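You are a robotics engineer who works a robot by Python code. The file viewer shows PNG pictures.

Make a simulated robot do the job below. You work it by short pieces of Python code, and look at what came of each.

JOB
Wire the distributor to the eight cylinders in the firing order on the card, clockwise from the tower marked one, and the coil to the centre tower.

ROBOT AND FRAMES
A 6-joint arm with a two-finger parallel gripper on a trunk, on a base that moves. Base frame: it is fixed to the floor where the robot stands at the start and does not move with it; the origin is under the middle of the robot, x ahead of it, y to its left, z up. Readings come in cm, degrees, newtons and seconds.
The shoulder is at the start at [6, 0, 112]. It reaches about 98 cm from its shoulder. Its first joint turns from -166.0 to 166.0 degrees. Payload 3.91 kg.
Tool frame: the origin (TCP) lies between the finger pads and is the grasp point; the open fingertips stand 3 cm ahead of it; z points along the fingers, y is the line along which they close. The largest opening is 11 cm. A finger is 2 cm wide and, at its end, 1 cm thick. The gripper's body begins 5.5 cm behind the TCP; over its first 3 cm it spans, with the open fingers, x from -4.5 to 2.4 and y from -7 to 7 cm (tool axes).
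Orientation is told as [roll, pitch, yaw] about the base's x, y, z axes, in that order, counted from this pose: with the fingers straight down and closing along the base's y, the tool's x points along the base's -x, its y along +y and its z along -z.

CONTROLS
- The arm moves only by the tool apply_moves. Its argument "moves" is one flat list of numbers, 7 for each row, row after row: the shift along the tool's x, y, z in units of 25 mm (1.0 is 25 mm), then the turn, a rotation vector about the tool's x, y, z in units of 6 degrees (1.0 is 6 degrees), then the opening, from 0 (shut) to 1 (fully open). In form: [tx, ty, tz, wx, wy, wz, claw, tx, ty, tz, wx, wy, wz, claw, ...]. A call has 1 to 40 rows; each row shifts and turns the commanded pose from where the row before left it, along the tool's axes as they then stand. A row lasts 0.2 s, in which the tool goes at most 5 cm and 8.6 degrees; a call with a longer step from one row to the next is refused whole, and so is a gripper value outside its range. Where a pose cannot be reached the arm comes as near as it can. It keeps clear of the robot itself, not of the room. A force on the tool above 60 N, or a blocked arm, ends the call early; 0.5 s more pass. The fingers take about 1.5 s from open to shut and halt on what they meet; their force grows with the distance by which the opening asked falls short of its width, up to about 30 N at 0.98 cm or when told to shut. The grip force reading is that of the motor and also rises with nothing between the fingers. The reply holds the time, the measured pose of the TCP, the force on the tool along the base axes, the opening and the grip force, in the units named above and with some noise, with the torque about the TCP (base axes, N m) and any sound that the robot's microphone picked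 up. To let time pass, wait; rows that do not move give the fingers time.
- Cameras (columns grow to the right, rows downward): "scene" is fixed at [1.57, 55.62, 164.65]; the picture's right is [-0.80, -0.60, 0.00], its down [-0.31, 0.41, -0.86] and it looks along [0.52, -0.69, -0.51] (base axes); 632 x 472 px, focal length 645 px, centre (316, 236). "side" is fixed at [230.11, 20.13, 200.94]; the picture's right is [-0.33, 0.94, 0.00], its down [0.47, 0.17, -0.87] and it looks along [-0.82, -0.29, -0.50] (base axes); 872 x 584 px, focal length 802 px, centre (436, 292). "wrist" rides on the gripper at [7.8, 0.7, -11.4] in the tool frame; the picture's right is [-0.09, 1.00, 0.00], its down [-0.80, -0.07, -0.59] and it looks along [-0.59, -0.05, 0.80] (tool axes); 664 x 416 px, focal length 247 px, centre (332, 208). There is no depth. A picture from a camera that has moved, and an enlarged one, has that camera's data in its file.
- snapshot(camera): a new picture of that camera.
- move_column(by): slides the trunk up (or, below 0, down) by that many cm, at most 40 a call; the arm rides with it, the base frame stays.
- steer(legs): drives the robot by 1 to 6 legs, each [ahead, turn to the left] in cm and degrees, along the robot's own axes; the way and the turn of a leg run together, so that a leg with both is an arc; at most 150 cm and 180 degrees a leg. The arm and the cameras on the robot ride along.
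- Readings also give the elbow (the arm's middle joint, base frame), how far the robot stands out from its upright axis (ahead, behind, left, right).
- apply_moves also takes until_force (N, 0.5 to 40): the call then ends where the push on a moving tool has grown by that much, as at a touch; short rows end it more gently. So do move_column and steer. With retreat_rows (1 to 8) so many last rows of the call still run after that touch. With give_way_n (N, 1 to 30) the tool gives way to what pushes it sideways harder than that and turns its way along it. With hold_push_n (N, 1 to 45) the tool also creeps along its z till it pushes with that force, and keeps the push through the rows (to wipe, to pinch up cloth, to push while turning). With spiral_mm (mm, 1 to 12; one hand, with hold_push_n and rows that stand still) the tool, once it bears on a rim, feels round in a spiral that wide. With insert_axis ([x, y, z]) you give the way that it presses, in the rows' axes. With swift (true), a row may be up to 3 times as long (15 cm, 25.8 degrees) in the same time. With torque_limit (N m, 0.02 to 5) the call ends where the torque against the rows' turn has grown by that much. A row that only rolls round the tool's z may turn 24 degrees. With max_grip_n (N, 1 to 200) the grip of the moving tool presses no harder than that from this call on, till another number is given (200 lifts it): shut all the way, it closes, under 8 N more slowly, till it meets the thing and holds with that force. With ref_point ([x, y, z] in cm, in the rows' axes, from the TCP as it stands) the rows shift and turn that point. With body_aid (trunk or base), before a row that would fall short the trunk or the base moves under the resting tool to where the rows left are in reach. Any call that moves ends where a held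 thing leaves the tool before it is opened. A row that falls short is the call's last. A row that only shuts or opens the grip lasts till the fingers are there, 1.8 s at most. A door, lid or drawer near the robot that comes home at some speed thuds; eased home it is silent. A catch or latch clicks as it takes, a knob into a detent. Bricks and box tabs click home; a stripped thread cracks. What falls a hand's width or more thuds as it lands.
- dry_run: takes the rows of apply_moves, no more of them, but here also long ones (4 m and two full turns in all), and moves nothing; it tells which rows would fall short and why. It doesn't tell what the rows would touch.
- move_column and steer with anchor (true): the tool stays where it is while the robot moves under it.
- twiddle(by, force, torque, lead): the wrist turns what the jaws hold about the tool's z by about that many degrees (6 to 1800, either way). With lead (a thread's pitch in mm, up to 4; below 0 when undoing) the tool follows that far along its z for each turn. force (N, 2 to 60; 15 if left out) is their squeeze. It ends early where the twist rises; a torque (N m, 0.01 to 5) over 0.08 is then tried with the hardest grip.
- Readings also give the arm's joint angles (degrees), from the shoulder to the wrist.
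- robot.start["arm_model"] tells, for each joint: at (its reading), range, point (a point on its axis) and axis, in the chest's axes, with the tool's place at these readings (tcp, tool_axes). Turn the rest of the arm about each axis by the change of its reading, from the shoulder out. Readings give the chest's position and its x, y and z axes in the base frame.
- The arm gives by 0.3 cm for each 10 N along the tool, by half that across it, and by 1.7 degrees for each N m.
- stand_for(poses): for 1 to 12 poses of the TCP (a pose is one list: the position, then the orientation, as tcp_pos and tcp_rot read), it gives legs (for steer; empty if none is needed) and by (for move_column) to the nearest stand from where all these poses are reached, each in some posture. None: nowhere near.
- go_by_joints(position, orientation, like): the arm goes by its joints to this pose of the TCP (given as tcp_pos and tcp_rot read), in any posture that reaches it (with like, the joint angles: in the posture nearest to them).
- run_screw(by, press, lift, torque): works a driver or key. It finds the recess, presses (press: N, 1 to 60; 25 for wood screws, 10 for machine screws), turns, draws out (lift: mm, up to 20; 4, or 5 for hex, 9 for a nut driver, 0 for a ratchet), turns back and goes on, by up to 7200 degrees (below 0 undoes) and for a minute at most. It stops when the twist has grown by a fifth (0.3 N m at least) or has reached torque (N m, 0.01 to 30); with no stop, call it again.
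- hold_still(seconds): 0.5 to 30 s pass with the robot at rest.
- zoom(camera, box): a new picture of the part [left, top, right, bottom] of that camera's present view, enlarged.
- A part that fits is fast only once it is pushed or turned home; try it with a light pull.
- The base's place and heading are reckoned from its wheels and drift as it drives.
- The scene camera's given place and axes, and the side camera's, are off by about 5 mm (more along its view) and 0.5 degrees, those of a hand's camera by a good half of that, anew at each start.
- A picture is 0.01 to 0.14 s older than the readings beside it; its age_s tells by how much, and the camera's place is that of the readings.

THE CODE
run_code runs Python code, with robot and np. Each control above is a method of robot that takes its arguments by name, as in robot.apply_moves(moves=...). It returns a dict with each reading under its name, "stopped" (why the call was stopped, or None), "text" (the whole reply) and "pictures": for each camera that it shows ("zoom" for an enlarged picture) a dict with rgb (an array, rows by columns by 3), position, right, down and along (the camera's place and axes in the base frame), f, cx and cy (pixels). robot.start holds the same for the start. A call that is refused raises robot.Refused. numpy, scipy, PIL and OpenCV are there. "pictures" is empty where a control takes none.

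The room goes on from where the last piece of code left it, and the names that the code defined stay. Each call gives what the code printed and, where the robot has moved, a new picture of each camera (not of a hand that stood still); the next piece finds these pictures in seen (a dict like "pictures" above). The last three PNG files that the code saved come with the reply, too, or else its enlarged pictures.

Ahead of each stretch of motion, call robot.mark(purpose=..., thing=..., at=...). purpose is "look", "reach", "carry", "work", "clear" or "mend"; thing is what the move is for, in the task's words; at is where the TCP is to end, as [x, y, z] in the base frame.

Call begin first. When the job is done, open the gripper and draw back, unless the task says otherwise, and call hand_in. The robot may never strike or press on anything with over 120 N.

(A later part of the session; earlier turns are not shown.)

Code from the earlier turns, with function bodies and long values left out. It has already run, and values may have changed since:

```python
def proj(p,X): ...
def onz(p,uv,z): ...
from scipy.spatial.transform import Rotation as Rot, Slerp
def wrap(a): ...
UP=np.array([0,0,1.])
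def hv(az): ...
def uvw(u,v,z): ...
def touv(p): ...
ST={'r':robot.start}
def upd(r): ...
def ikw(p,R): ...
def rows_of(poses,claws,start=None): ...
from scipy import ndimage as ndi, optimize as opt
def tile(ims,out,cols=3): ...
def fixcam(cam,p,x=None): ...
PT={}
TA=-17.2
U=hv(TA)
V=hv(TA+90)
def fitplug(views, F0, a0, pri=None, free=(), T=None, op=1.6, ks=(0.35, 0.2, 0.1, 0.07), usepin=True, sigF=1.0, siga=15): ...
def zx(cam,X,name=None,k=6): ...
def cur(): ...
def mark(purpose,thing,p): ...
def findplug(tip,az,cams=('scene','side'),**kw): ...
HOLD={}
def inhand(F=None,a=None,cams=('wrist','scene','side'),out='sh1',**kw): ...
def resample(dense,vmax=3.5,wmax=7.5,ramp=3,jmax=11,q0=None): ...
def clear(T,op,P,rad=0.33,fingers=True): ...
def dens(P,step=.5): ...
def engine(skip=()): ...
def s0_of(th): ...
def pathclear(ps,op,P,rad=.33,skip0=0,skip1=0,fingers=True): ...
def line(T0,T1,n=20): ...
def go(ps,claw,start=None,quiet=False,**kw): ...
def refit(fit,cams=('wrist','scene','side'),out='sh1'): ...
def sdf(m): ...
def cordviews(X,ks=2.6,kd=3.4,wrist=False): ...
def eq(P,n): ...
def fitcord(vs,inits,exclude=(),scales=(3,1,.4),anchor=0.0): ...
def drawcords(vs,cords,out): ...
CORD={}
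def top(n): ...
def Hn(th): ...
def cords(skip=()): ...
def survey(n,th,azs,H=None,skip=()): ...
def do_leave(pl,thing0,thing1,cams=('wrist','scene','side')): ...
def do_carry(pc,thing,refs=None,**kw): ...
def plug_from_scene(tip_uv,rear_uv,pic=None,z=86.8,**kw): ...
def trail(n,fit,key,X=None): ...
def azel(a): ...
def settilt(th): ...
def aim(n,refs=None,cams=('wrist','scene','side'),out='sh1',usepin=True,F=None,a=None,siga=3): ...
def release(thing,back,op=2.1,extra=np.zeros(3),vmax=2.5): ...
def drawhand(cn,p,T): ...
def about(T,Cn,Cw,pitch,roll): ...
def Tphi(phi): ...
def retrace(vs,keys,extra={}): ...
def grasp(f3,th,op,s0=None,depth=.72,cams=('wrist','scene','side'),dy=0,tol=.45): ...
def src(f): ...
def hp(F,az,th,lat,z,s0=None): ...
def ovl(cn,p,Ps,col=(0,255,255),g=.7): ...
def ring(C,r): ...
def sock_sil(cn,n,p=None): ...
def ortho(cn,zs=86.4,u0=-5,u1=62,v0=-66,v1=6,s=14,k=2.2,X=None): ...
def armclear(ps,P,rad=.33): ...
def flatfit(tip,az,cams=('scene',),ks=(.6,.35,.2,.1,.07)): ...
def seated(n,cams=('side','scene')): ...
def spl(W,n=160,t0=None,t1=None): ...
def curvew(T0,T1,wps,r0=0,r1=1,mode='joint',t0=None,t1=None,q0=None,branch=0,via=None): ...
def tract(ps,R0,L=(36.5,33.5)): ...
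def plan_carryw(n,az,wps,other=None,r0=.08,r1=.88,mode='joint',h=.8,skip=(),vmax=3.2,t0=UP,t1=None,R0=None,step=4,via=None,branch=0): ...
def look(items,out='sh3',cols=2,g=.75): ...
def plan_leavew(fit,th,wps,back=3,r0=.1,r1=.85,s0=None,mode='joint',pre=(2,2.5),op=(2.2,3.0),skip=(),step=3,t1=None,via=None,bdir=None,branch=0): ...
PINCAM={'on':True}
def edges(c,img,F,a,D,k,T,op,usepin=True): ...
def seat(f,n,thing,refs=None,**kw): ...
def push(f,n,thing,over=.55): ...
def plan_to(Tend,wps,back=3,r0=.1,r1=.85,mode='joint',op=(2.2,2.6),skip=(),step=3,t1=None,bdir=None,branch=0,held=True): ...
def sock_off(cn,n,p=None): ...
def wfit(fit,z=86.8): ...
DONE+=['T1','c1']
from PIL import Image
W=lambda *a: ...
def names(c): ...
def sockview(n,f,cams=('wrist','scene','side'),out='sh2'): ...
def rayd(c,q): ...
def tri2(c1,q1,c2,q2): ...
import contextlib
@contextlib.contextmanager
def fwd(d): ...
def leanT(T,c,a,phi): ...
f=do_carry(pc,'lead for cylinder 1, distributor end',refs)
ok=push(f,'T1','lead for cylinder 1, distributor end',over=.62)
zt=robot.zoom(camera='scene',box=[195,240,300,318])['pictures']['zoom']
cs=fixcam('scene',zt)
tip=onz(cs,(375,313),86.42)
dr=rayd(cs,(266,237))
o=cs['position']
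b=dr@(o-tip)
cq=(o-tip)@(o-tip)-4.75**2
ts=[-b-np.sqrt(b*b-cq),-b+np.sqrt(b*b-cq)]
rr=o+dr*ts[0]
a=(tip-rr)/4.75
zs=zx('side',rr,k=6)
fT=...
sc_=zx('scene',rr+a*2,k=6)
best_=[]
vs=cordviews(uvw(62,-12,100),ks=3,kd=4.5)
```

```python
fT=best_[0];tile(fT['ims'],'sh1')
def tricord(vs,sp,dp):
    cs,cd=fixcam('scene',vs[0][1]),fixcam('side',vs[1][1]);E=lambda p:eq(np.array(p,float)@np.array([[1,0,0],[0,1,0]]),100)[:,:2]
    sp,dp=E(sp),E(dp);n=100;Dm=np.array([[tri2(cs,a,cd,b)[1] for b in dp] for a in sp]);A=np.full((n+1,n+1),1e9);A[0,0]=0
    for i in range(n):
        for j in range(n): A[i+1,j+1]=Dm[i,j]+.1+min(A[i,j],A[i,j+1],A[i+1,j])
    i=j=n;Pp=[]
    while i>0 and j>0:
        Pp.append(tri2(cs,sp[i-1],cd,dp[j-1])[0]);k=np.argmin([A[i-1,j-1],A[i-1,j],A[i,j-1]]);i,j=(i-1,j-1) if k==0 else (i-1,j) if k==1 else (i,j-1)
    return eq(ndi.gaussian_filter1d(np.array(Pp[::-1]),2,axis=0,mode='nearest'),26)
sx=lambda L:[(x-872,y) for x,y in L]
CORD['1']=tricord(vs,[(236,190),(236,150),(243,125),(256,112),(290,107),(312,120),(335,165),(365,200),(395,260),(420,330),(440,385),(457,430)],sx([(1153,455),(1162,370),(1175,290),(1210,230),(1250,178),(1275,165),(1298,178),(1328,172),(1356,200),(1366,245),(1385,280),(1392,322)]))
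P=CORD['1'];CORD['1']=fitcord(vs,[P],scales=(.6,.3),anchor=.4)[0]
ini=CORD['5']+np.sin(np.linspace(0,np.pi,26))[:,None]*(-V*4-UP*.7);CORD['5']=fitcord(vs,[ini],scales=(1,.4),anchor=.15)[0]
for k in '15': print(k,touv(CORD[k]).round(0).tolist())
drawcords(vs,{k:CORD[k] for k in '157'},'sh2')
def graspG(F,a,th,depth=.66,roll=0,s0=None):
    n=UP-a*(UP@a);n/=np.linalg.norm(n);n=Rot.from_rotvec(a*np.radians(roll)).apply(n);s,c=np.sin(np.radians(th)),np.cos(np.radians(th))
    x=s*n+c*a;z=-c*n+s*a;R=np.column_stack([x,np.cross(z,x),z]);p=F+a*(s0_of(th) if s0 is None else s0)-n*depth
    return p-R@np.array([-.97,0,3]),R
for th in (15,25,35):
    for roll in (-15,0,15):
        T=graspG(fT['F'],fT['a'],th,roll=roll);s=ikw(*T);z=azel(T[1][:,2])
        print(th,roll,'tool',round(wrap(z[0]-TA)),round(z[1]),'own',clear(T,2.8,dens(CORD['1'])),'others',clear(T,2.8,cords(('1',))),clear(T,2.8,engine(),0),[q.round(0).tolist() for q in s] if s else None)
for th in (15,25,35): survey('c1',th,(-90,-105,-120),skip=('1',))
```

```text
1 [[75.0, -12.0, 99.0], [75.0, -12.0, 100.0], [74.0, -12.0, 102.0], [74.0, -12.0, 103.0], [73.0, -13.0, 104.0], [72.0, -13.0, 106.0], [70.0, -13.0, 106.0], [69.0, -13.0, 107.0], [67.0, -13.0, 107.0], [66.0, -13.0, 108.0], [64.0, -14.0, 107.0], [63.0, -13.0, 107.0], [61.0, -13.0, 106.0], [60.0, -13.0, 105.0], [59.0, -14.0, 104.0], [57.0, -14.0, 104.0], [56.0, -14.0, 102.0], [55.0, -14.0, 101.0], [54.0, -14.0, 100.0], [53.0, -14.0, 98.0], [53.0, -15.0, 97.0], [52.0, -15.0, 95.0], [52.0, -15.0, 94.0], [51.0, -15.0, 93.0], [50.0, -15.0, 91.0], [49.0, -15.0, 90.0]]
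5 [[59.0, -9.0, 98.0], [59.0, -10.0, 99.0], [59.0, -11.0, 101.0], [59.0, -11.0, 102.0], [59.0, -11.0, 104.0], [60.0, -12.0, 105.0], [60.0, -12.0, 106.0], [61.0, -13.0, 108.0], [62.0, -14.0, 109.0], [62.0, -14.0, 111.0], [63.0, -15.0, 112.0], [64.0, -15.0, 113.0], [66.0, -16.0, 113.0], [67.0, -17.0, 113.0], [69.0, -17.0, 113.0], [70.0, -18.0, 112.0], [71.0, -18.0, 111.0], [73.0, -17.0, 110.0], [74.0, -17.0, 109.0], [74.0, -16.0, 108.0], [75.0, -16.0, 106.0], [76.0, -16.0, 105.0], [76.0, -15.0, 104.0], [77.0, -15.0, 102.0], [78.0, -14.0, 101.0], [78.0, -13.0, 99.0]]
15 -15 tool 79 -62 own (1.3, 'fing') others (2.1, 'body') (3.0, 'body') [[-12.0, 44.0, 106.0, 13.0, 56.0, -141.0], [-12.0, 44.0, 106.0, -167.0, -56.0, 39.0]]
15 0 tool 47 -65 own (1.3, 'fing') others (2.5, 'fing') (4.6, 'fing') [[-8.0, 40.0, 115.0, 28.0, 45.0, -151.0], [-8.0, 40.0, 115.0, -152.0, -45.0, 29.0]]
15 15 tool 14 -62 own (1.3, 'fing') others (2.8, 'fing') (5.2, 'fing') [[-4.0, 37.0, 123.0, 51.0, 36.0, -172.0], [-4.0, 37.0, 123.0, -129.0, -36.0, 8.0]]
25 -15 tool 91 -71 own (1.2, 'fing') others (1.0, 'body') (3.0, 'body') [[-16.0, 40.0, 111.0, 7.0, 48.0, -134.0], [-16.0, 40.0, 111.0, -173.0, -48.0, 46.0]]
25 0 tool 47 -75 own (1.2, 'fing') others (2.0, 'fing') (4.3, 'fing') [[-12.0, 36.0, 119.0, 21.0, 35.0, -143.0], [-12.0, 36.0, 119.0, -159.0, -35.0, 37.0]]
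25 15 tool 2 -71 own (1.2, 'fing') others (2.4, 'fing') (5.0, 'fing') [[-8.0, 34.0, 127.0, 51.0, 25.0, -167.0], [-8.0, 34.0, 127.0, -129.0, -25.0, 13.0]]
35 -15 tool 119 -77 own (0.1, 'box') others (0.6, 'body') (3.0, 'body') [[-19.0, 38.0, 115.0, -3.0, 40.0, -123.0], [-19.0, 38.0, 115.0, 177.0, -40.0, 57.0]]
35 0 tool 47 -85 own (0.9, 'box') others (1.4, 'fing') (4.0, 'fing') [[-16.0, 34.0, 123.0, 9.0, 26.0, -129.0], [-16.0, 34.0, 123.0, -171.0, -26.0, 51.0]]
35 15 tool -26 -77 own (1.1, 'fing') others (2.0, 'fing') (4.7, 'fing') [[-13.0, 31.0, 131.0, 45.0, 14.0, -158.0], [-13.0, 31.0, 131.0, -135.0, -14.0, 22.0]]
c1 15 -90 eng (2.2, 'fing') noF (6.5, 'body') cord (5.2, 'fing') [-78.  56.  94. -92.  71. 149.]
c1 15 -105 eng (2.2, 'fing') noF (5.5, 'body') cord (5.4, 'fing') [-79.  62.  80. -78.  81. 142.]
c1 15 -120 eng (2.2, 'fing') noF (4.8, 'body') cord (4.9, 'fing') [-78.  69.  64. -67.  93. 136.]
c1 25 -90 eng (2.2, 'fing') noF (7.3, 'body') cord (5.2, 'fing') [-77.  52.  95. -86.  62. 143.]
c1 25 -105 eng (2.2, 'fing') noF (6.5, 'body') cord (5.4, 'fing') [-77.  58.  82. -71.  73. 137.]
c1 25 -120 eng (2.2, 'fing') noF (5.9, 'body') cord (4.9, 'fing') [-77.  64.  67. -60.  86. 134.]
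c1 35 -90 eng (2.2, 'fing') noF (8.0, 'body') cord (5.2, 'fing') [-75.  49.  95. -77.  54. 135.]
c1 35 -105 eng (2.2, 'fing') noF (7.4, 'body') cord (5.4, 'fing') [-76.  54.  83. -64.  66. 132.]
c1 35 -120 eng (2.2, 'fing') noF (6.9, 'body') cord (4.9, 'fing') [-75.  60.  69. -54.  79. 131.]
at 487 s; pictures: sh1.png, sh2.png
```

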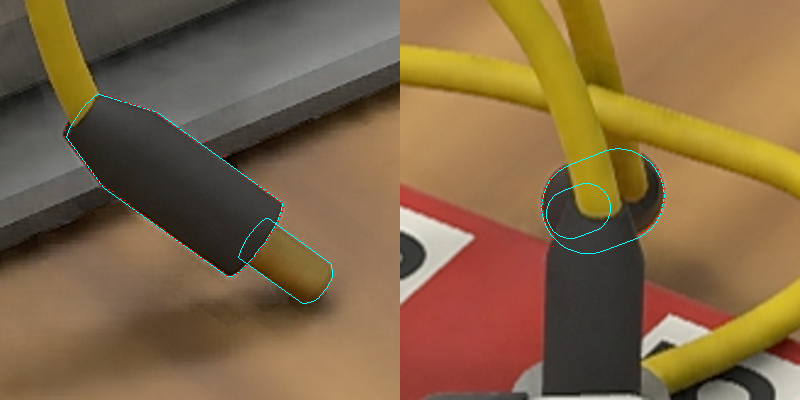

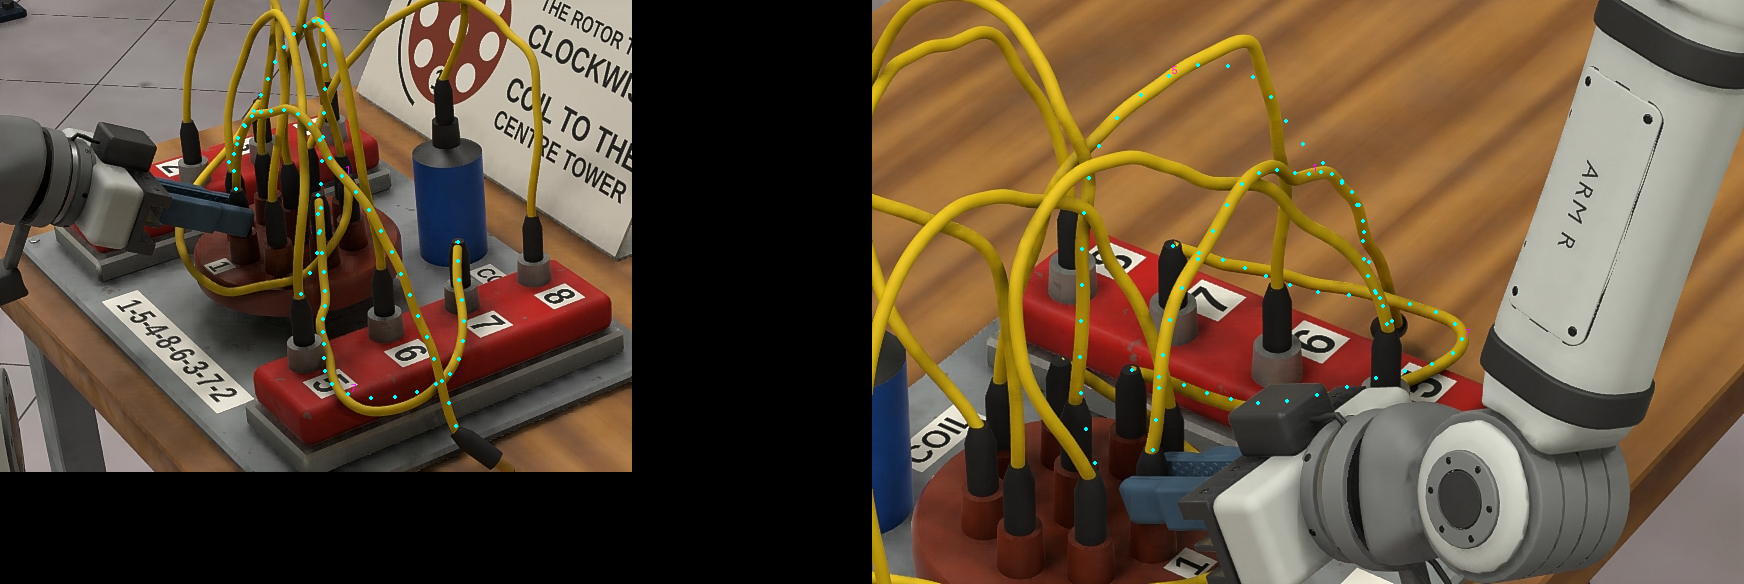

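```python
CORD['5']=tricord(vs,[(303,298),(305,200),(305,120),(300,60),(288,25),(275,12),(255,25),(240,60),(231,110),(228,170),(229,185)],sx([(1387,333),(1380,290),(1355,245),(1320,222),(1280,185),(1250,183),(1215,184),(1180,170),(1140,157),(1090,170),(1045,210),(1020,265),(1020,340),(1050,415),(1090,478)]))
print(touv(CORD['5']).round(0).tolist())
thT=20;TgT=graspG(fT['F'],fT['a'],thT);hz=hv(azel(fT['a'])[0]);TpreT=(TgT[0]-TgT[1][:,2]*3.6+hz*.3,TgT[1])
pl=plan_to(TpreT,[uvw(68,0,104),uvw(54,-1,107),uvw(44,-10,104)],back=4,r0=.1,r1=.88,op=(2.1,3.0),step=2,t1=-UP*.9-V*.3+U*.2)
```

```text
[[59.0, -9.0, 98.0], [59.0, -10.0, 99.0], [60.0, -10.0, 101.0], [60.0, -10.0, 102.0], [61.0, -11.0, 103.0], [62.0, -12.0, 104.0], [63.0, -12.0, 106.0], [64.0, -13.0, 107.0], [65.0, -14.0, 107.0], [67.0, -14.0, 108.0], [68.0, -15.0, 109.0], [69.0, -16.0, 110.0], [70.0, -16.0, 111.0], [72.0, -17.0, 111.0], [73.0, -17.0, 111.0], [75.0, -17.0, 111.0], [76.0, -17.0, 110.0], [78.0, -17.0, 110.0], [79.0, -17.0, 108.0], [79.0, -16.0, 107.0], [80.0, -16.0, 105.0], [80.0, -15.0, 104.0], [79.0, -15.0, 102.0], [79.0, -14.0, 101.0], [78.0, -14.0, 99.0], [78.0, -13.0, 98.0]]
rows 36 margin 16.1 min|q5| 44.8 max dq [ 4.  4.  4.  6.  3. 11.] end [  -8.   35.  115.   22.   45. -146.]
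cords ((2.4, 'fing'), 35) engine ((4.1, 'fing'), 2) arm (10.8, 22) (17.0, 0)
[75. -9. 98.] cam [77.  6. 96.] tool -96 -28 [-70.  40. 119. -92.  59. 156.] (0.9, 'fing') (0.3, 'fing')
[ 75.  -5. 100.] cam [77. 10. 99.] tool -96 -28 [-75.  36. 122. -86.  61. 154.] (3.9, 'fing') (4.1, 'fing')
[ 71.  -1. 103.] cam [ 74.  13. 101.] tool -101 -30 [-78.  30. 127. -78.  63. 145.] (7.3, 'fing') (7.6, 'fing')
[ 68.  -0. 104.] cam [ 71.  15. 104.] tool -110 -33 [-78.  27. 128. -67.  64. 125.] (8.9, 'fing') (9.7, 'fing')
[ 66.   1. 105.] cam [ 68.  15. 107.] tool -119 -36 [-76.  24. 127. -58.  65. 106.] (8.7, 'fing') (9.6, 'fing')
[ 63.   1. 105.] cam [ 66.  15. 110.] tool -129 -40 [-73.  21. 127. -50.  66.  87.] (8.7, 'fing') (9.3, 'fing')
[ 61.   1. 106.] cam [ 63.  14. 113.] tool -139 -44 [-69.  19. 127. -43.  67.  67.] (8.9, 'fing') (9.1, 'fing')
[ 59.   1. 107.] cam [ 61.  12. 116.] tool -150 -48 [-64.  17. 127. -36.  68.  48.] (9.2, 'fing') (9.5, 'fing')
[ 56.  -0. 107.] cam [ 58.   9. 119.] tool -162 -52 [-59.  15. 127. -30.  67.  27.] (9.7, 'fing') (10.1, 'fing')
[ 54.  -1. 107.] cam [ 55.   5. 121.] tool -174 -56 [-52.  14. 127. -25.  67.   7.] (9.1, 'body') (10.6, 'fing')
[ 52.  -2. 107.] cam [ 51.   0. 122.] tool 172 -60 [-45.  13. 127. -19.  66. -14.] (8.1, 'body') (11.0, 'fing')
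[ 50.  -3. 107.] cam [ 47.  -4. 122.] tool 157 -64 [-37.  12. 127. -14.  65. -36.] (7.8, 'body') (11.6, 'fing')
[ 48.  -5. 107.] cam [ 43.  -8. 120.] tool 139 -68 [-29.  12. 126.  -8.  63. -58.] (7.8, 'body') (12.1, 'fing')
[ 46.  -7. 106.] cam [ 40. -12. 118.] tool 118 -70 [-22.  13. 126.  -2.  61. -80.] (8.1, 'body') (12.6, 'fing')
[ 44.  -9. 105.] cam [ 37. -16. 116.] tool 95 -72 [ -15.   16.  124.    4.   58. -102.] (8.5, 'fing') (12.5, 'fing')
[ 44. -12. 103.] cam [ 35. -19. 112.] tool 69 -72 [  -9.   20.  122.   11.   55. -124.] (7.1, 'fing') (11.3, 'fing')
[ 45. -15.  99.] cam [ 36. -23. 108.] tool 47 -70 [  -7.   26.  120.   20.   49. -145.] (4.3, 'fing') (8.2, 'fing')
[ 46. -17.  95.] cam [ 37. -26. 104.] tool 47 -70 [  -8.   33.  116.   22.   46. -145.] (2.5, 'fing') (5.4, 'fing')
[ 46. -18.  94.] cam [ 38. -26. 103.] tool 47 -70 [  -8.   35.  115.   22.   45. -146.] (2.4, 'fing') (5.2, 'fing')
at 487 s; pictures: none, as the robot has not moved
```

```python
dr_=robot.dry_run(moves=rows_of(pl['ps'],pl['ops']/11,start=ST['cmd']))['text'];print(dr_)
if 'every row' in dr_:
    mark('clear','lead for cylinder 1, distributor end',pl['Tb'][0])
    go([pl['Trel'],pl['Trel']],[0,pl['ops'][0]/11],start=pl['Tc'])
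    mark('reach','lead for cylinder 1, cylinder end',TgT[0])
    r=go(pl['ps'],pl['ops']/11,start=pl['Trel'])
    f3=refit(fT)
    print(touv(f3['F']),wrap(azel(f3['a'])[0]-TA))
```

```text
every row is in reach
t 487.5 stop None err [-0.08 -0.03  0.02] [-0.2   0.07 -0.01] F [0.1, -0.3, 0.5] Tq [0.01, 0.01, 0.01] open 2.07 0.2 None
t 495.6 stop None err [-0.06 -0.14  0.05] [-0.11  0.1   0.09] F [0.0, 0.1, 0.9] Tq [0.0, -0.05, 0.01] open 2.96 0.1 None
moved [-0.   -0.02  0.01] F [ 77.95 -23.32  87.19] [-151.3  -40.1] [100, 103, 38] [0.01 0.01 0.01 0.18 0.38]
[ 47.32 -16.63  87.19] -134.10000000000002
at 496 s; pictures: scene, wrist, side, sh1.png, wz.png
```

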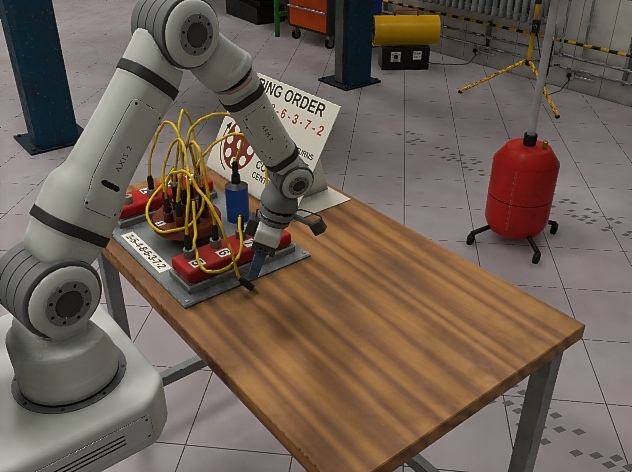

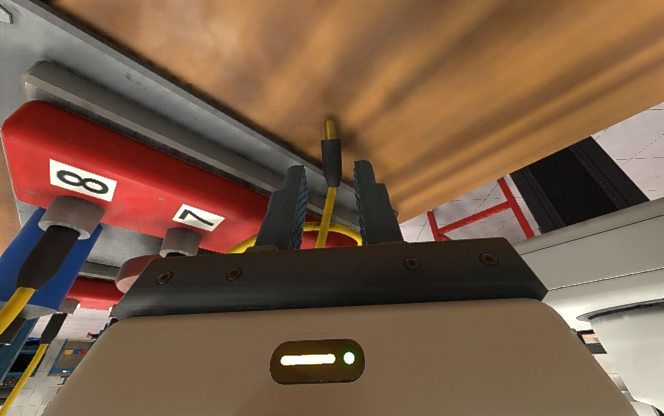

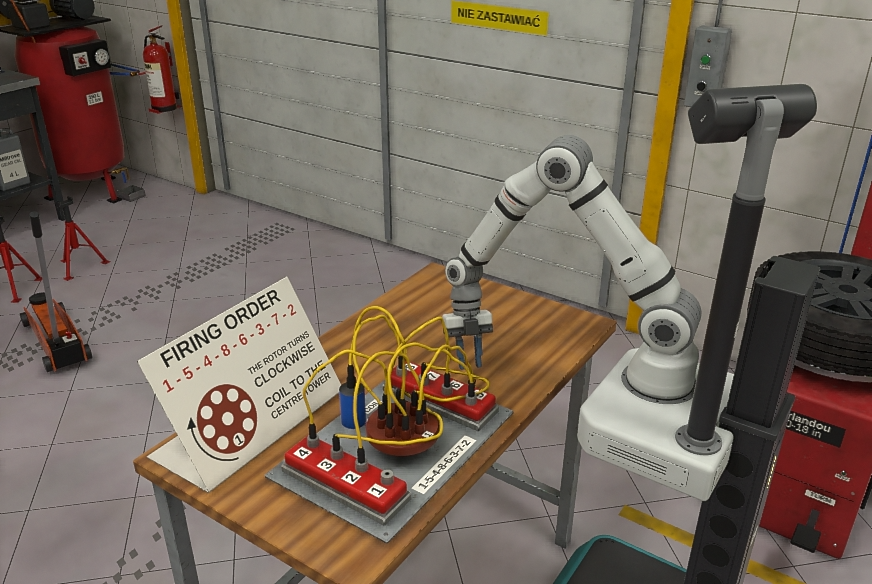

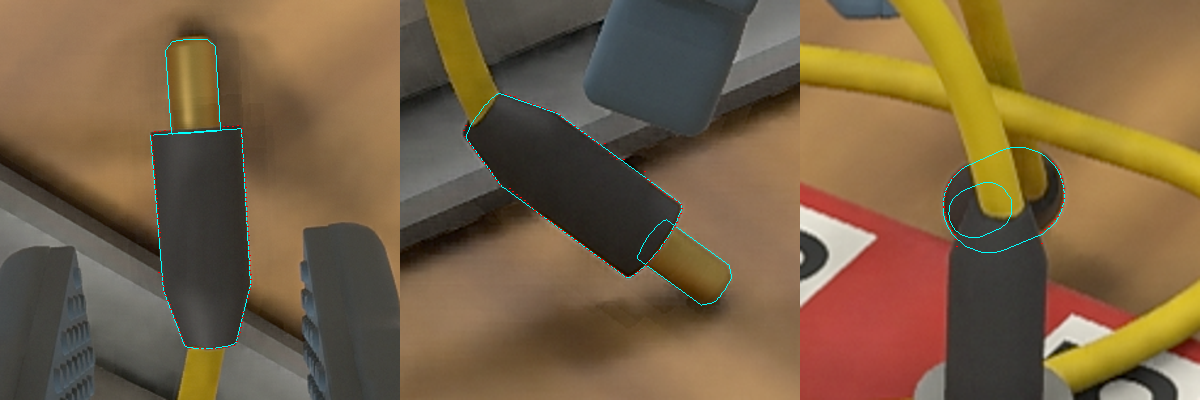

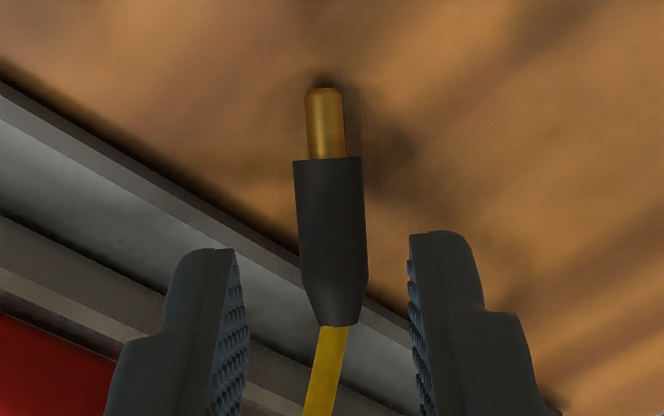

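```python
Tg=graspG(f3['F'],f3['a'],thT,depth=.8)
ps=resample(line(cur(),Tg,20),1.2,ramp=2)
r=go(ps,3.0/11,until_force=3.5)
if not r['stopped']:
    r=upd(robot.apply_moves(moves=[0,0,0,0,0,0,0]));print('open',r['opening'],r['grip_force'],r['ft_force'])
    fg=inhand(f3['F'],f3['a'],siga=1.0,ks=(.2,.12,.07));HOLD.update(F=fg['Ft'],a=fg['at']);print('moved',fg['F']-f3['F'],azel(fg['a']))
```

```text
t 497.7 stop None err [-0.06  0.06  0.1 ] [ 0.13 -0.04 -0.16] F [0.7, -0.8, -0.4] Tq [-0.02, 0.01, 0.01] open 2.96 0.0 None
open 1.34 29.8 [0.0, 0.4, 0.6]
in hand F [ 1.28 -0.01  3.07] tilt 20.2 yaw -0.2 sd [0.02 0.01 0.03 0.29 0.66] [47, 50, 16]
moved [0.01 0.07 0.01] [-151.2  -40.4]
at 499 s; pictures: scene, wrist, side, sh1.png
```

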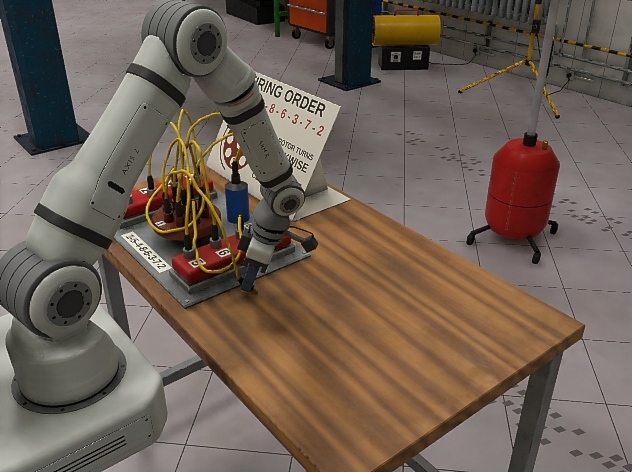

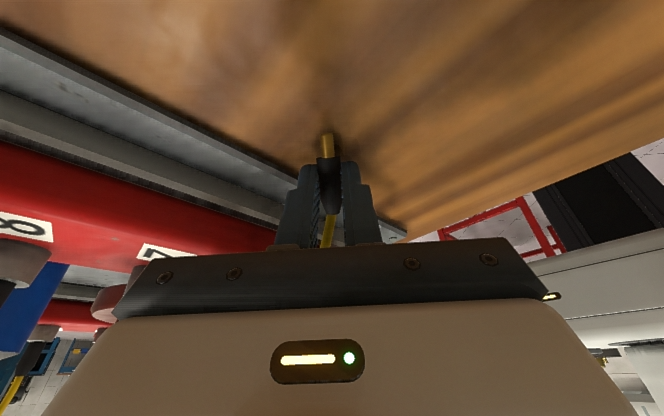

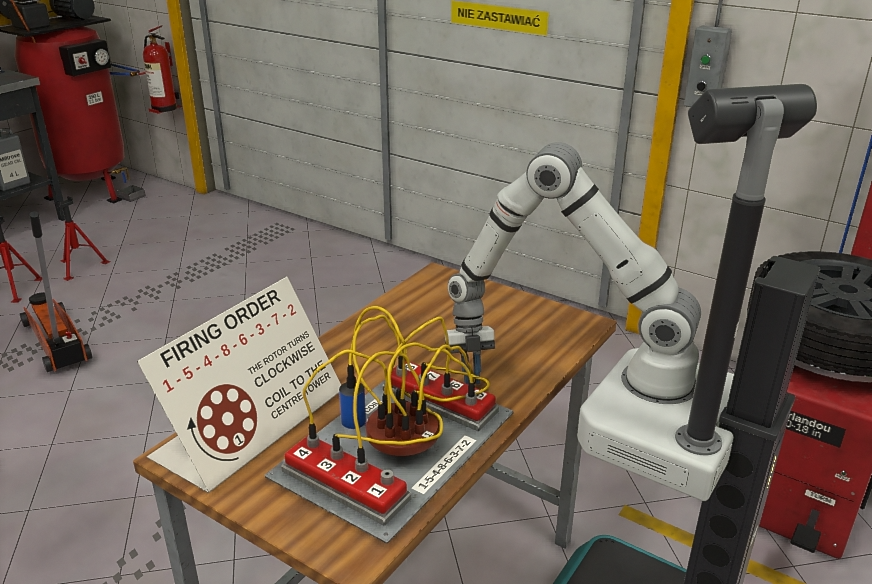

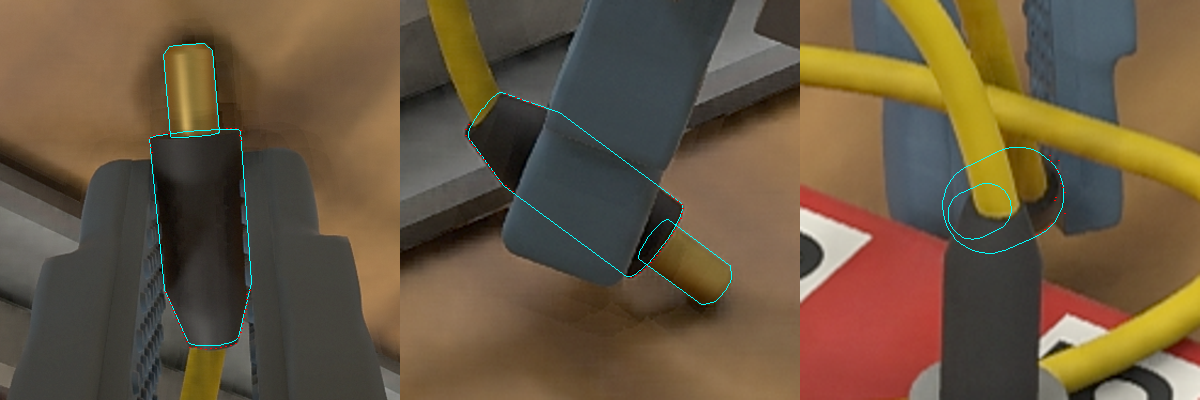

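```python
settilt(20)
pc=plan_carryw('c1',-98,[uvw(46,-14.5,102),uvw(50,-7,116),uvw(61,1,123),uvw(77,3.5,124),uvw(90,0,116),uvw(91.5,-4,105)],other='T1',r0=.06,r1=.7,skip=('1',),step=2,t0=UP-U*.15,t1=-UP*.95+hv(TA-98)*.3)
print(robot.dry_run(moves=rows_of(pc['ps'][:40],np.zeros(len(pc['ps'][:40])),start=cur()))['text'])
```

```text
rows 44 margin 23.8 min|q5| 40.9 max dq [ 4.  4.  4.  4.  5. 11.] end [-78.  54.  89. -80.  72. 141.]
cords ((2.2, 'fing'), 0) engine ((2.5, 'fing'), 43) plug-eng (3.3, 41) plug-cords (1.7, 1) arm (13.4, 0) (15.2, 0)
seated: eng (2.2, 'fing') cords (5.3, 'fing') [-78.  57.  88. -81.  72. 143.]
[ 47. -17.  88.] pin -134,-40 tool 46,-70 q [  -9.   37.  118.   25.   41. -147.] c (2.2, 'fing') span 27 in tool [-25. -17.  -4.]
[ 46. -16.  92.] pin -134,-40 tool 46,-70 q [  -9.   31.  118.   23.   46. -145.] c (2.2, 'fing') span 27 in tool [-24. -17.   1.]
[ 45. -14.  99.] pin -147,-37 tool 62,-71 q [ -10.   24.  118.   15.   55. -128.] c (6.9, 'fing') span 27 in tool [-24. -16.   4.]
[ 45. -12. 104.] pin -160,-29 tool 87,-71 q [ -15.   17.  117.    7.   64. -106.] c (9.7, 'body') span 28 in tool [-25. -14.   4.]
[ 46. -10. 109.] pin -170,-17 tool 111,-70 q [-20.  13. 116.  -0.  71. -86.] c (9.7, 'body') span 28 in tool [-26. -12.   4.]
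[ 47.  -7. 112.] pin -178,-6 tool 134,-68 q [-27.   9. 115.  -6.  77. -66.] c (10.2, 'body') span 28 in tool [-27.  -9.   3.]
[ 49.  -5. 115.] pin 174,3 tool 154,-66 q [-35.   6. 115. -12.  81. -46.] c (11.4, 'body') span 29 in tool [-27.  -6.   3.]
[ 51.  -3. 117.] pin 166,8 tool 171,-62 q [-43.   4. 115. -17.  84. -26.] c (13.3, 'body') span 29 in tool [-28.  -2.   3.]
[ 53.  -2. 119.] pin 157,8 tool -174,-58 q [-51.   4. 114. -22.  87.  -7.] c (14.9, 'fing') span 29 in tool [-27.   2.   5.]
[ 56.  -0. 120.] pin 150,4 tool -161,-54 q [-59.   4. 114. -27.  89.  11.] c (15.8, 'fing') span 29 in tool [-26.   7.   8.]
[ 58.   1. 121.] pin 145,-5 tool -150,-49 q [-66.   5. 113. -32.  90.  28.] c (16.9, 'fing') span 29 in tool [-22.  11.  11.]
[ 61.   2. 122.] pin 142,-16 tool -140,-44 q [-72.   6. 111. -37.  91.  45.] c (17.9, 'fing') span 29 in tool [-17.  15.  15.]
[ 65.   2. 122.] pin 142,-29 tool -131,-40 q [-77.   8. 110. -43.  91.  61.] c (18.9, 'fing') span 29 in tool [-10.  17.  18.]
[ 68.   2. 122.] pin 143,-43 tool -122,-35 q [-81.  11. 109. -49.  90.  76.] c (20.1, 'fing') span 29 in tool [-3. 16. 21.]
[ 72.   2. 122.] pin 146,-57 tool -114,-30 q [-84.  13. 107. -55.  89.  91.] c (20.0, 'fing') span 30 in tool [ 5. 13. 23.]
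[ 76.   1. 121.] pin 149,-72 tool -107,-26 q [-86.  17. 106. -61.  86. 106.] c (19.7, 'fing') span 30 in tool [10.  6. 23.]
[ 81.   0. 120.] pin 153,-86 tool -100,-21 q [-87.  22. 104. -69.  83. 122.] c (19.1, 'fing') span 29 in tool [12. -4. 22.]
[ 87.  -1. 117.] pin 152,-90 tool -98,-20 q [-86.  30.  96. -71.  82. 125.] c (16.9, 'fing') span 28 in tool [ 10. -10.  20.]
[ 90.  -3. 113.] pin 152,-90 tool -98,-20 q [-84.  38.  90. -73.  80. 127.] c (14.0, 'fing') span 25 in tool [  6. -14.  17.]
[ 91.  -5. 107.] pin 152,-90 tool -98,-20 q [-82.  44.  88. -75.  77. 131.] c (11.1, 'fing') span 22 in tool [  1. -16.  13.]
[ 91.  -7. 101.] pin 152,-90 tool -98,-20 q [-80.  50.  89. -77.  74. 137.] c (7.9, 'fing') span 18 in tool [ -3. -15.   9.]
[90. -9. 97.] pin 152,-90 tool -98,-20 q [-78.  53.  89. -80.  72. 140.] c (5.6, 'fing') span 16 in tool [ -7. -15.   6.]
[90. -9. 96.] pin 152,-90 tool -98,-20 q [-78.  54.  89. -80.  72. 141.] c (5.3, 'fing') span 16 in tool [ -7. -15.   5.]
every row is in reach
at 499 s; pictures: scene, wrist, side
```

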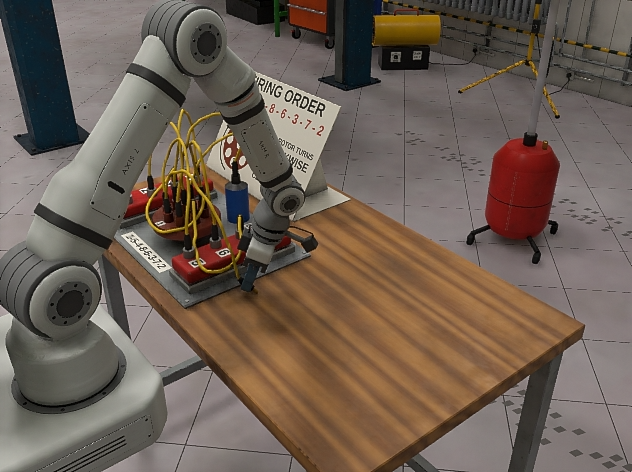

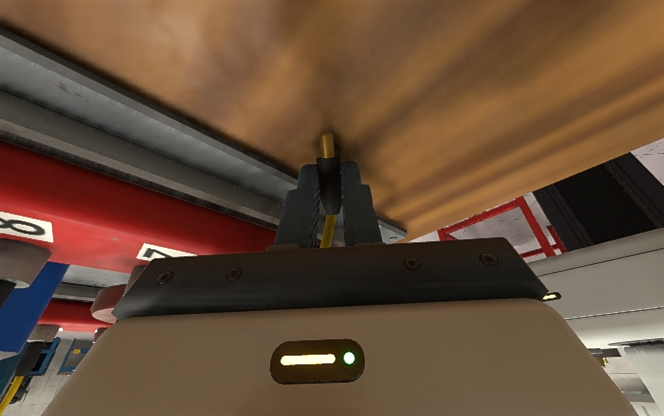

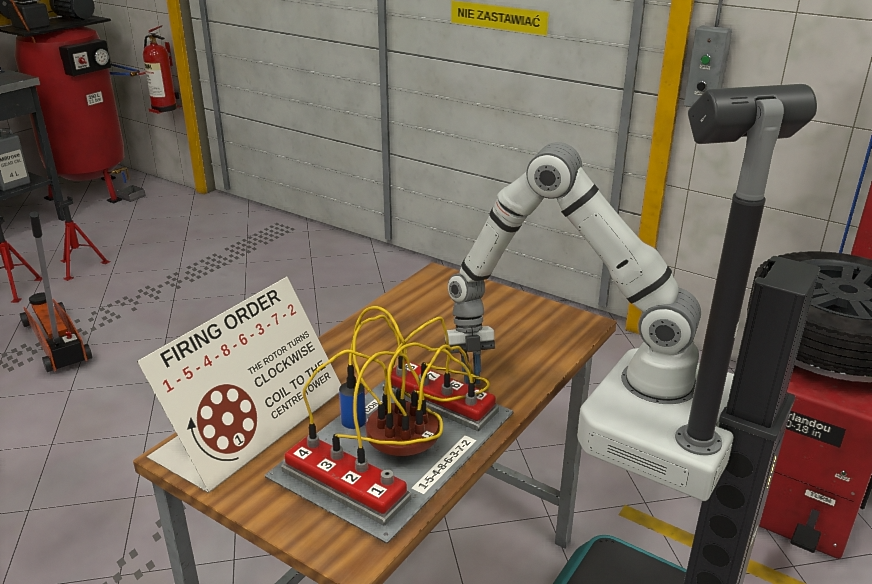

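```python
import io
with contextlib.redirect_stdout(io.StringIO()):
    pc2=plan_carryw('c1',-98,[uvw(46,-14.5,102),uvw(50,-7,116),uvw(61,1,123),uvw(77,3.5,124),uvw(90,0,116),uvw(91.5,-4,105)],other='T1',r0=.03,r1=.74,skip=('1',),step=2,t0=UP-U*.15,t1=-UP*.95+hv(TA-98)*.3,vmax=3.8)
print(len(pc2['ps']),pc2['ok'],pathclear(pc2['ps'],1.4,cords(('1',))),pathclear(pc2['ps'],1.4,engine(),0))
if pc2['ok'] and pathclear(pc2['ps'],1.4,cords(('1',)))[0][0]>1.5: pc=pc2
refs=['c1'];PINCAM['on']=False
f=do_carry(pc,'lead for cylinder 1, cylinder end',refs)
sockview('c1',f)
```

```text
40 True ((2.1, 'fing'), 1) ((2.5, 'fing'), 39)
t 507.2 stop None err [ 0.06  0.15 -0.16] [0.38 0.19 0.34] F [1.2, -0.1, -0.7] Tq [0.03, -0.01, -0.01] open 1.34 30.2 None
refs [('c1', [-0.13, -0.09])] shift [ 0.11 -0.06  0.09]
in hand [ 1.37 -0.    2.81] 19.4 tip-socket [0.27 0.38 0.73] lean [-0.4  1.2] [90, 39, 33] [0.02 0.04 0.01 0.85 0.46]
at 507 s; pictures: scene, wrist, side, sh1.png, sh2.png
```

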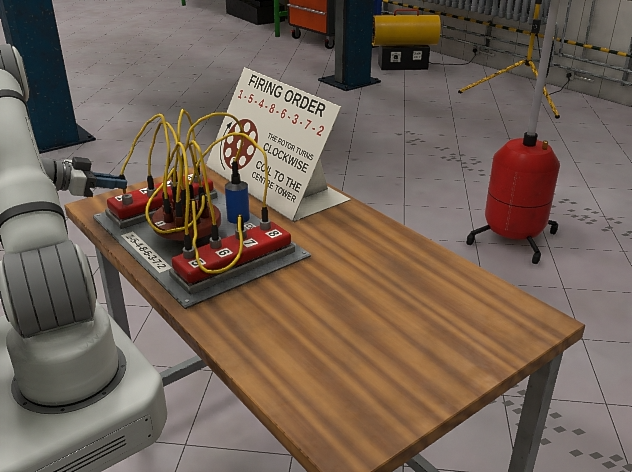

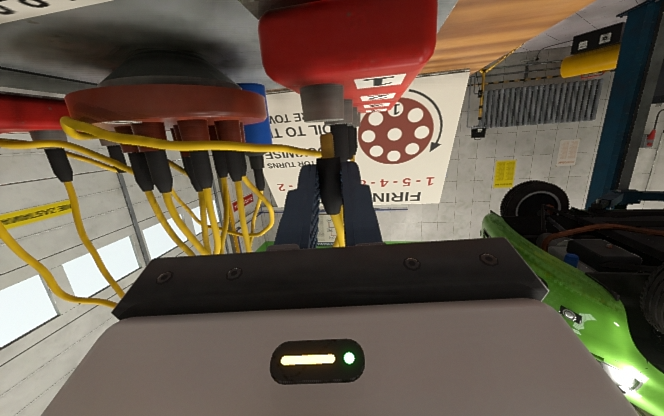

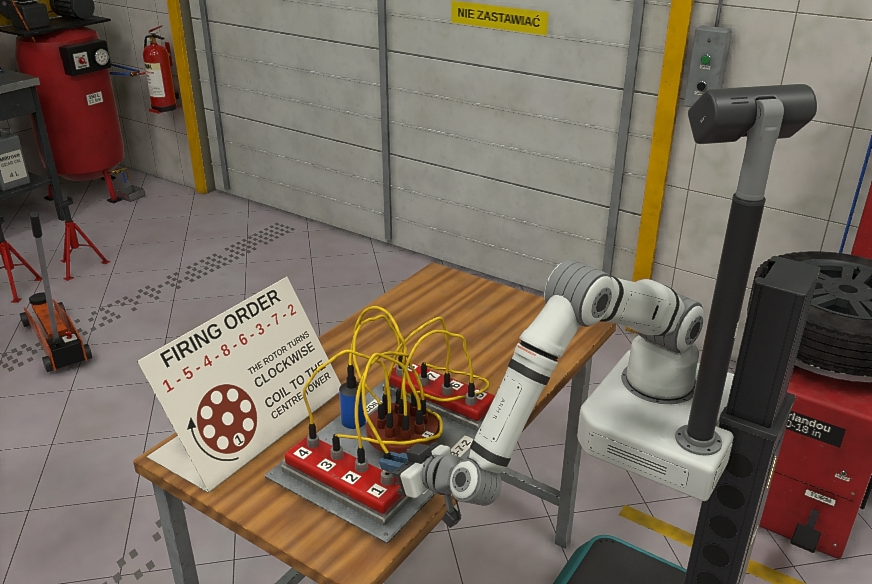

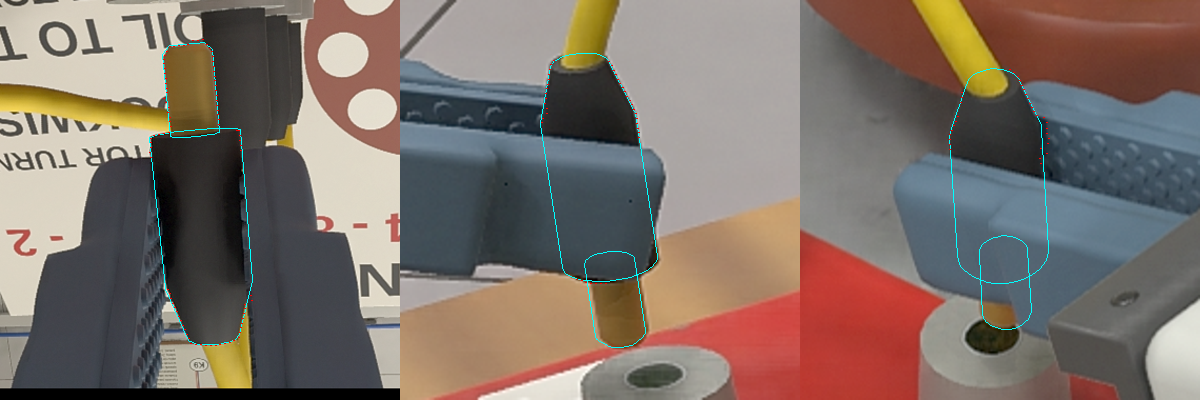

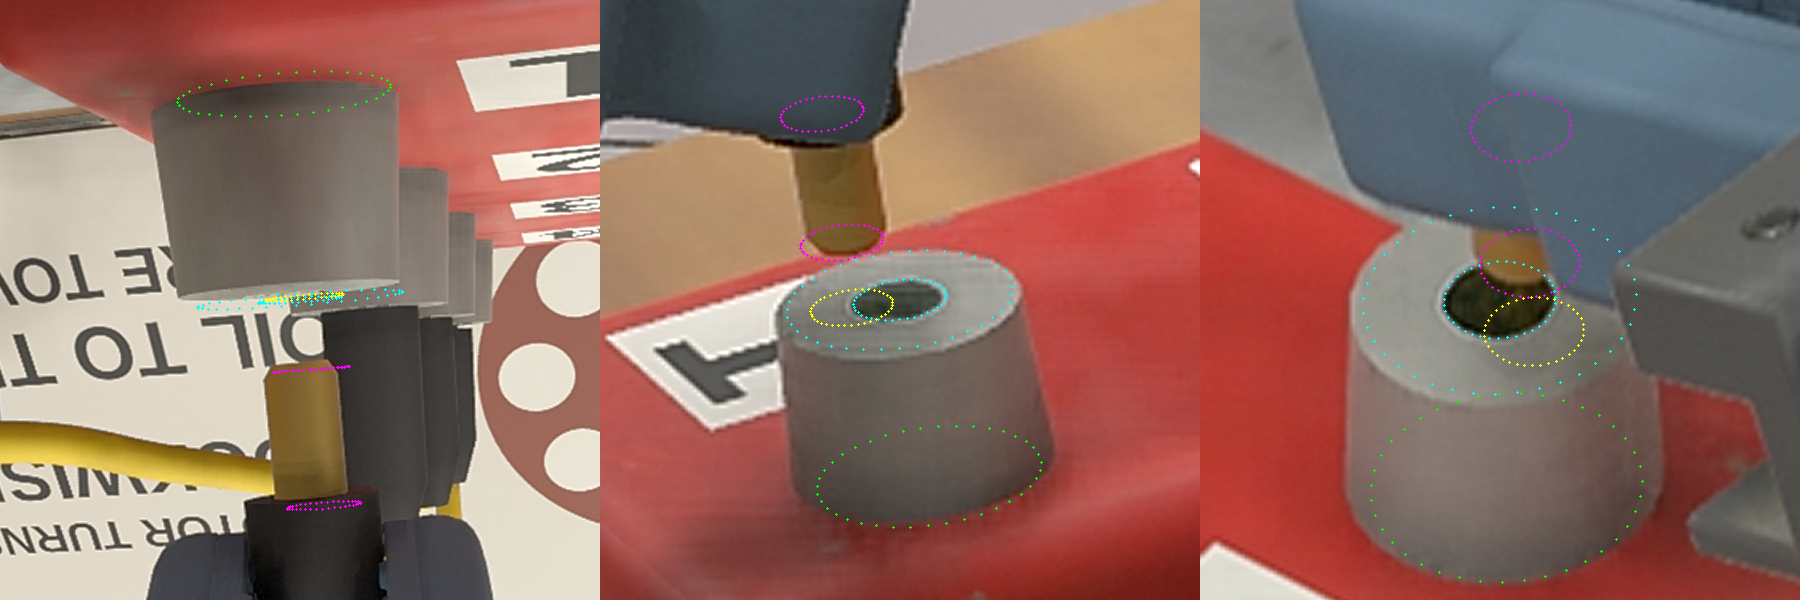

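```python
PINCAM['on']=True
f=aim('c1',refs)
ok,f=seat(f,'c1','lead for cylinder 1, cylinder end',refs)
print(ok,DONE)
```

```text
refs [('c1', [-0.13, -0.09])] shift [ 0.11 -0.06  0.09]
in hand [ 1.36 -0.01  2.85] 20.2 tip-socket [0.24 0.32 0.72] lean [-0.7  0.4] [90, 70, 32] [0.   0.01 0.01 0.19 0.15]
t 508.1 stop None err [-0.09  0.09  0.04] [-0.25 -0.27 -0.  ] F [-0.5, -0.2, -0.4] Tq [-0.03, 0.02, 0.02] open 1.34 30.1 None
refs [('c1', [-0.22, -0.04])] shift [ 0.19 -0.1   0.06]
in hand [ 1.32 -0.01  2.92] 20.2 tip-socket [-0.02 -0.04  0.33] lean [ 0.3 -0.3] [87, 61, 34] [0.   0.01 0.01 0.19 0.14]
t 509.4 stop None err [-0.01  0.03  0.07] [-0.29  0.2  -0.19] F [-0.5, 0.1, 3.1] Tq [-0.1, 0.03, -0.03] open 1.34 30.2 None
t 510.9 stop None err [0.14 0.03 0.65] [-0.8   0.36 -0.27] F [-2.3, 1.1, 13.1] Tq [-0.21, 0.21, -0.09] open 1.34 30.0 snap
in hand F [ 1.16 -0.02  3.16] tilt 25.0 yaw -1.0 sd [0.04 0.07 0.02 1.45 0.89] [43, 34, 29]
face [-0.21 -0.14  0.14] [-116.7  -84.1] SNAP
True ['c8', 'T8', 'c6', 'T6', 'TC', 'coil', 'T4', 'c4', 'T3', 'c3', 'T7', 'c7', 'T2', 'c2', 'c5', 'T5', 'T1', 'c1']
at 511 s; pictures: scene, wrist, side, sh2.png, sh1.png
```

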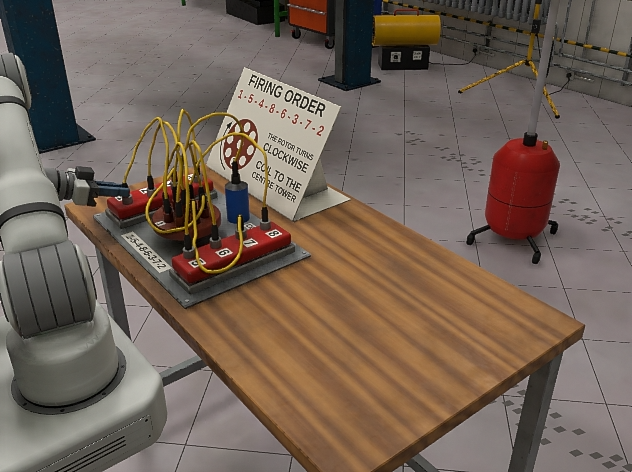

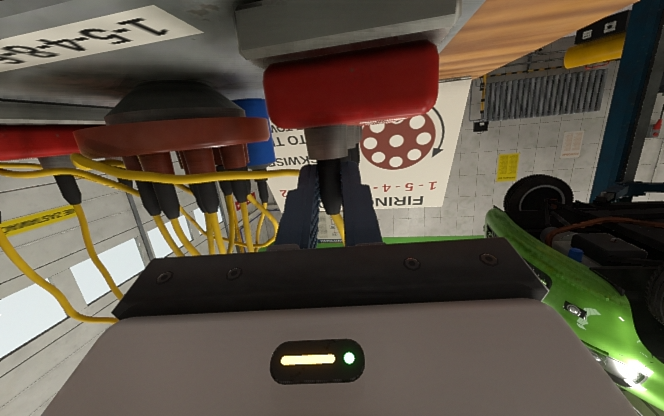

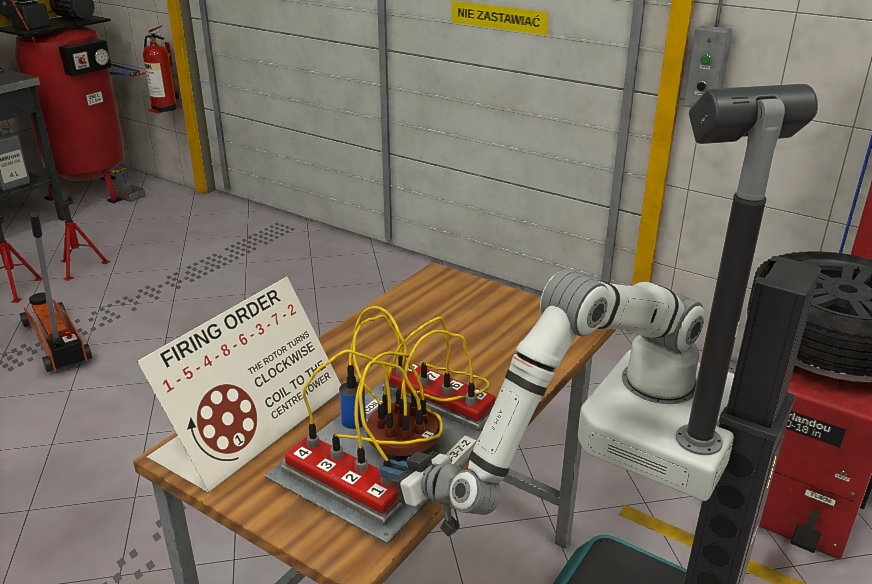

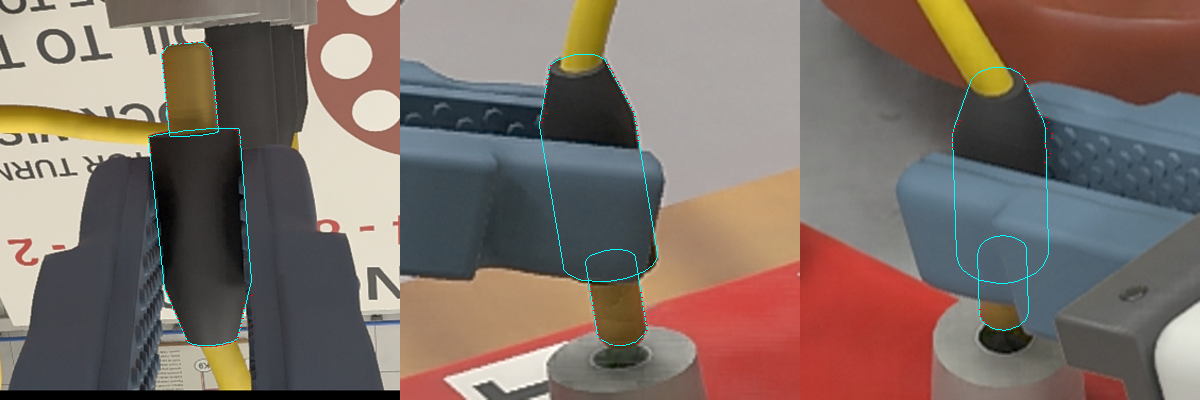

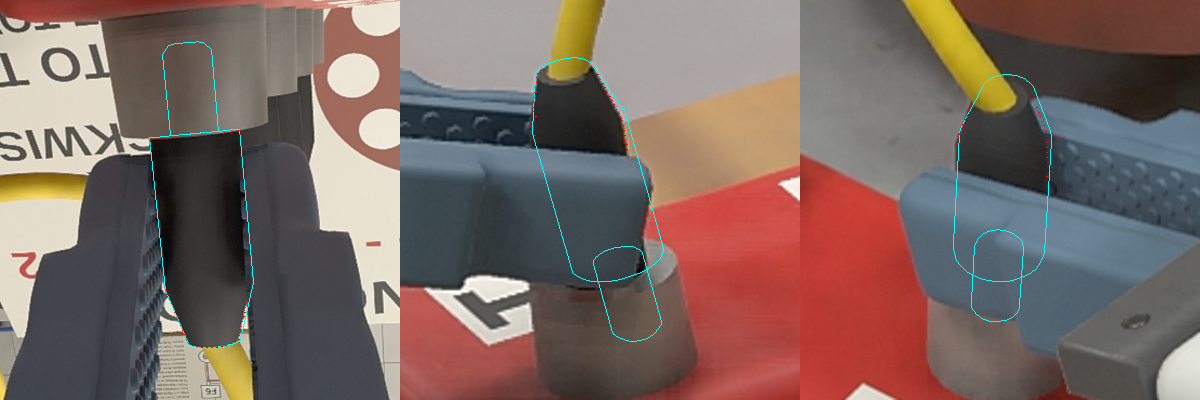

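```python
p=zx('wrist',PT['c1']+UP*.2,k=6);Image.fromarray((255*(np.asarray(p['rgb'])/255.)**.55).astype(np.uint8)).save('a1.png')
look([('scene',uvw(84,-10,101),4),('side',uvw(84,-10,101),4.5)])
```

```text
at 511 s; pictures: a1.png, sh3.png
```

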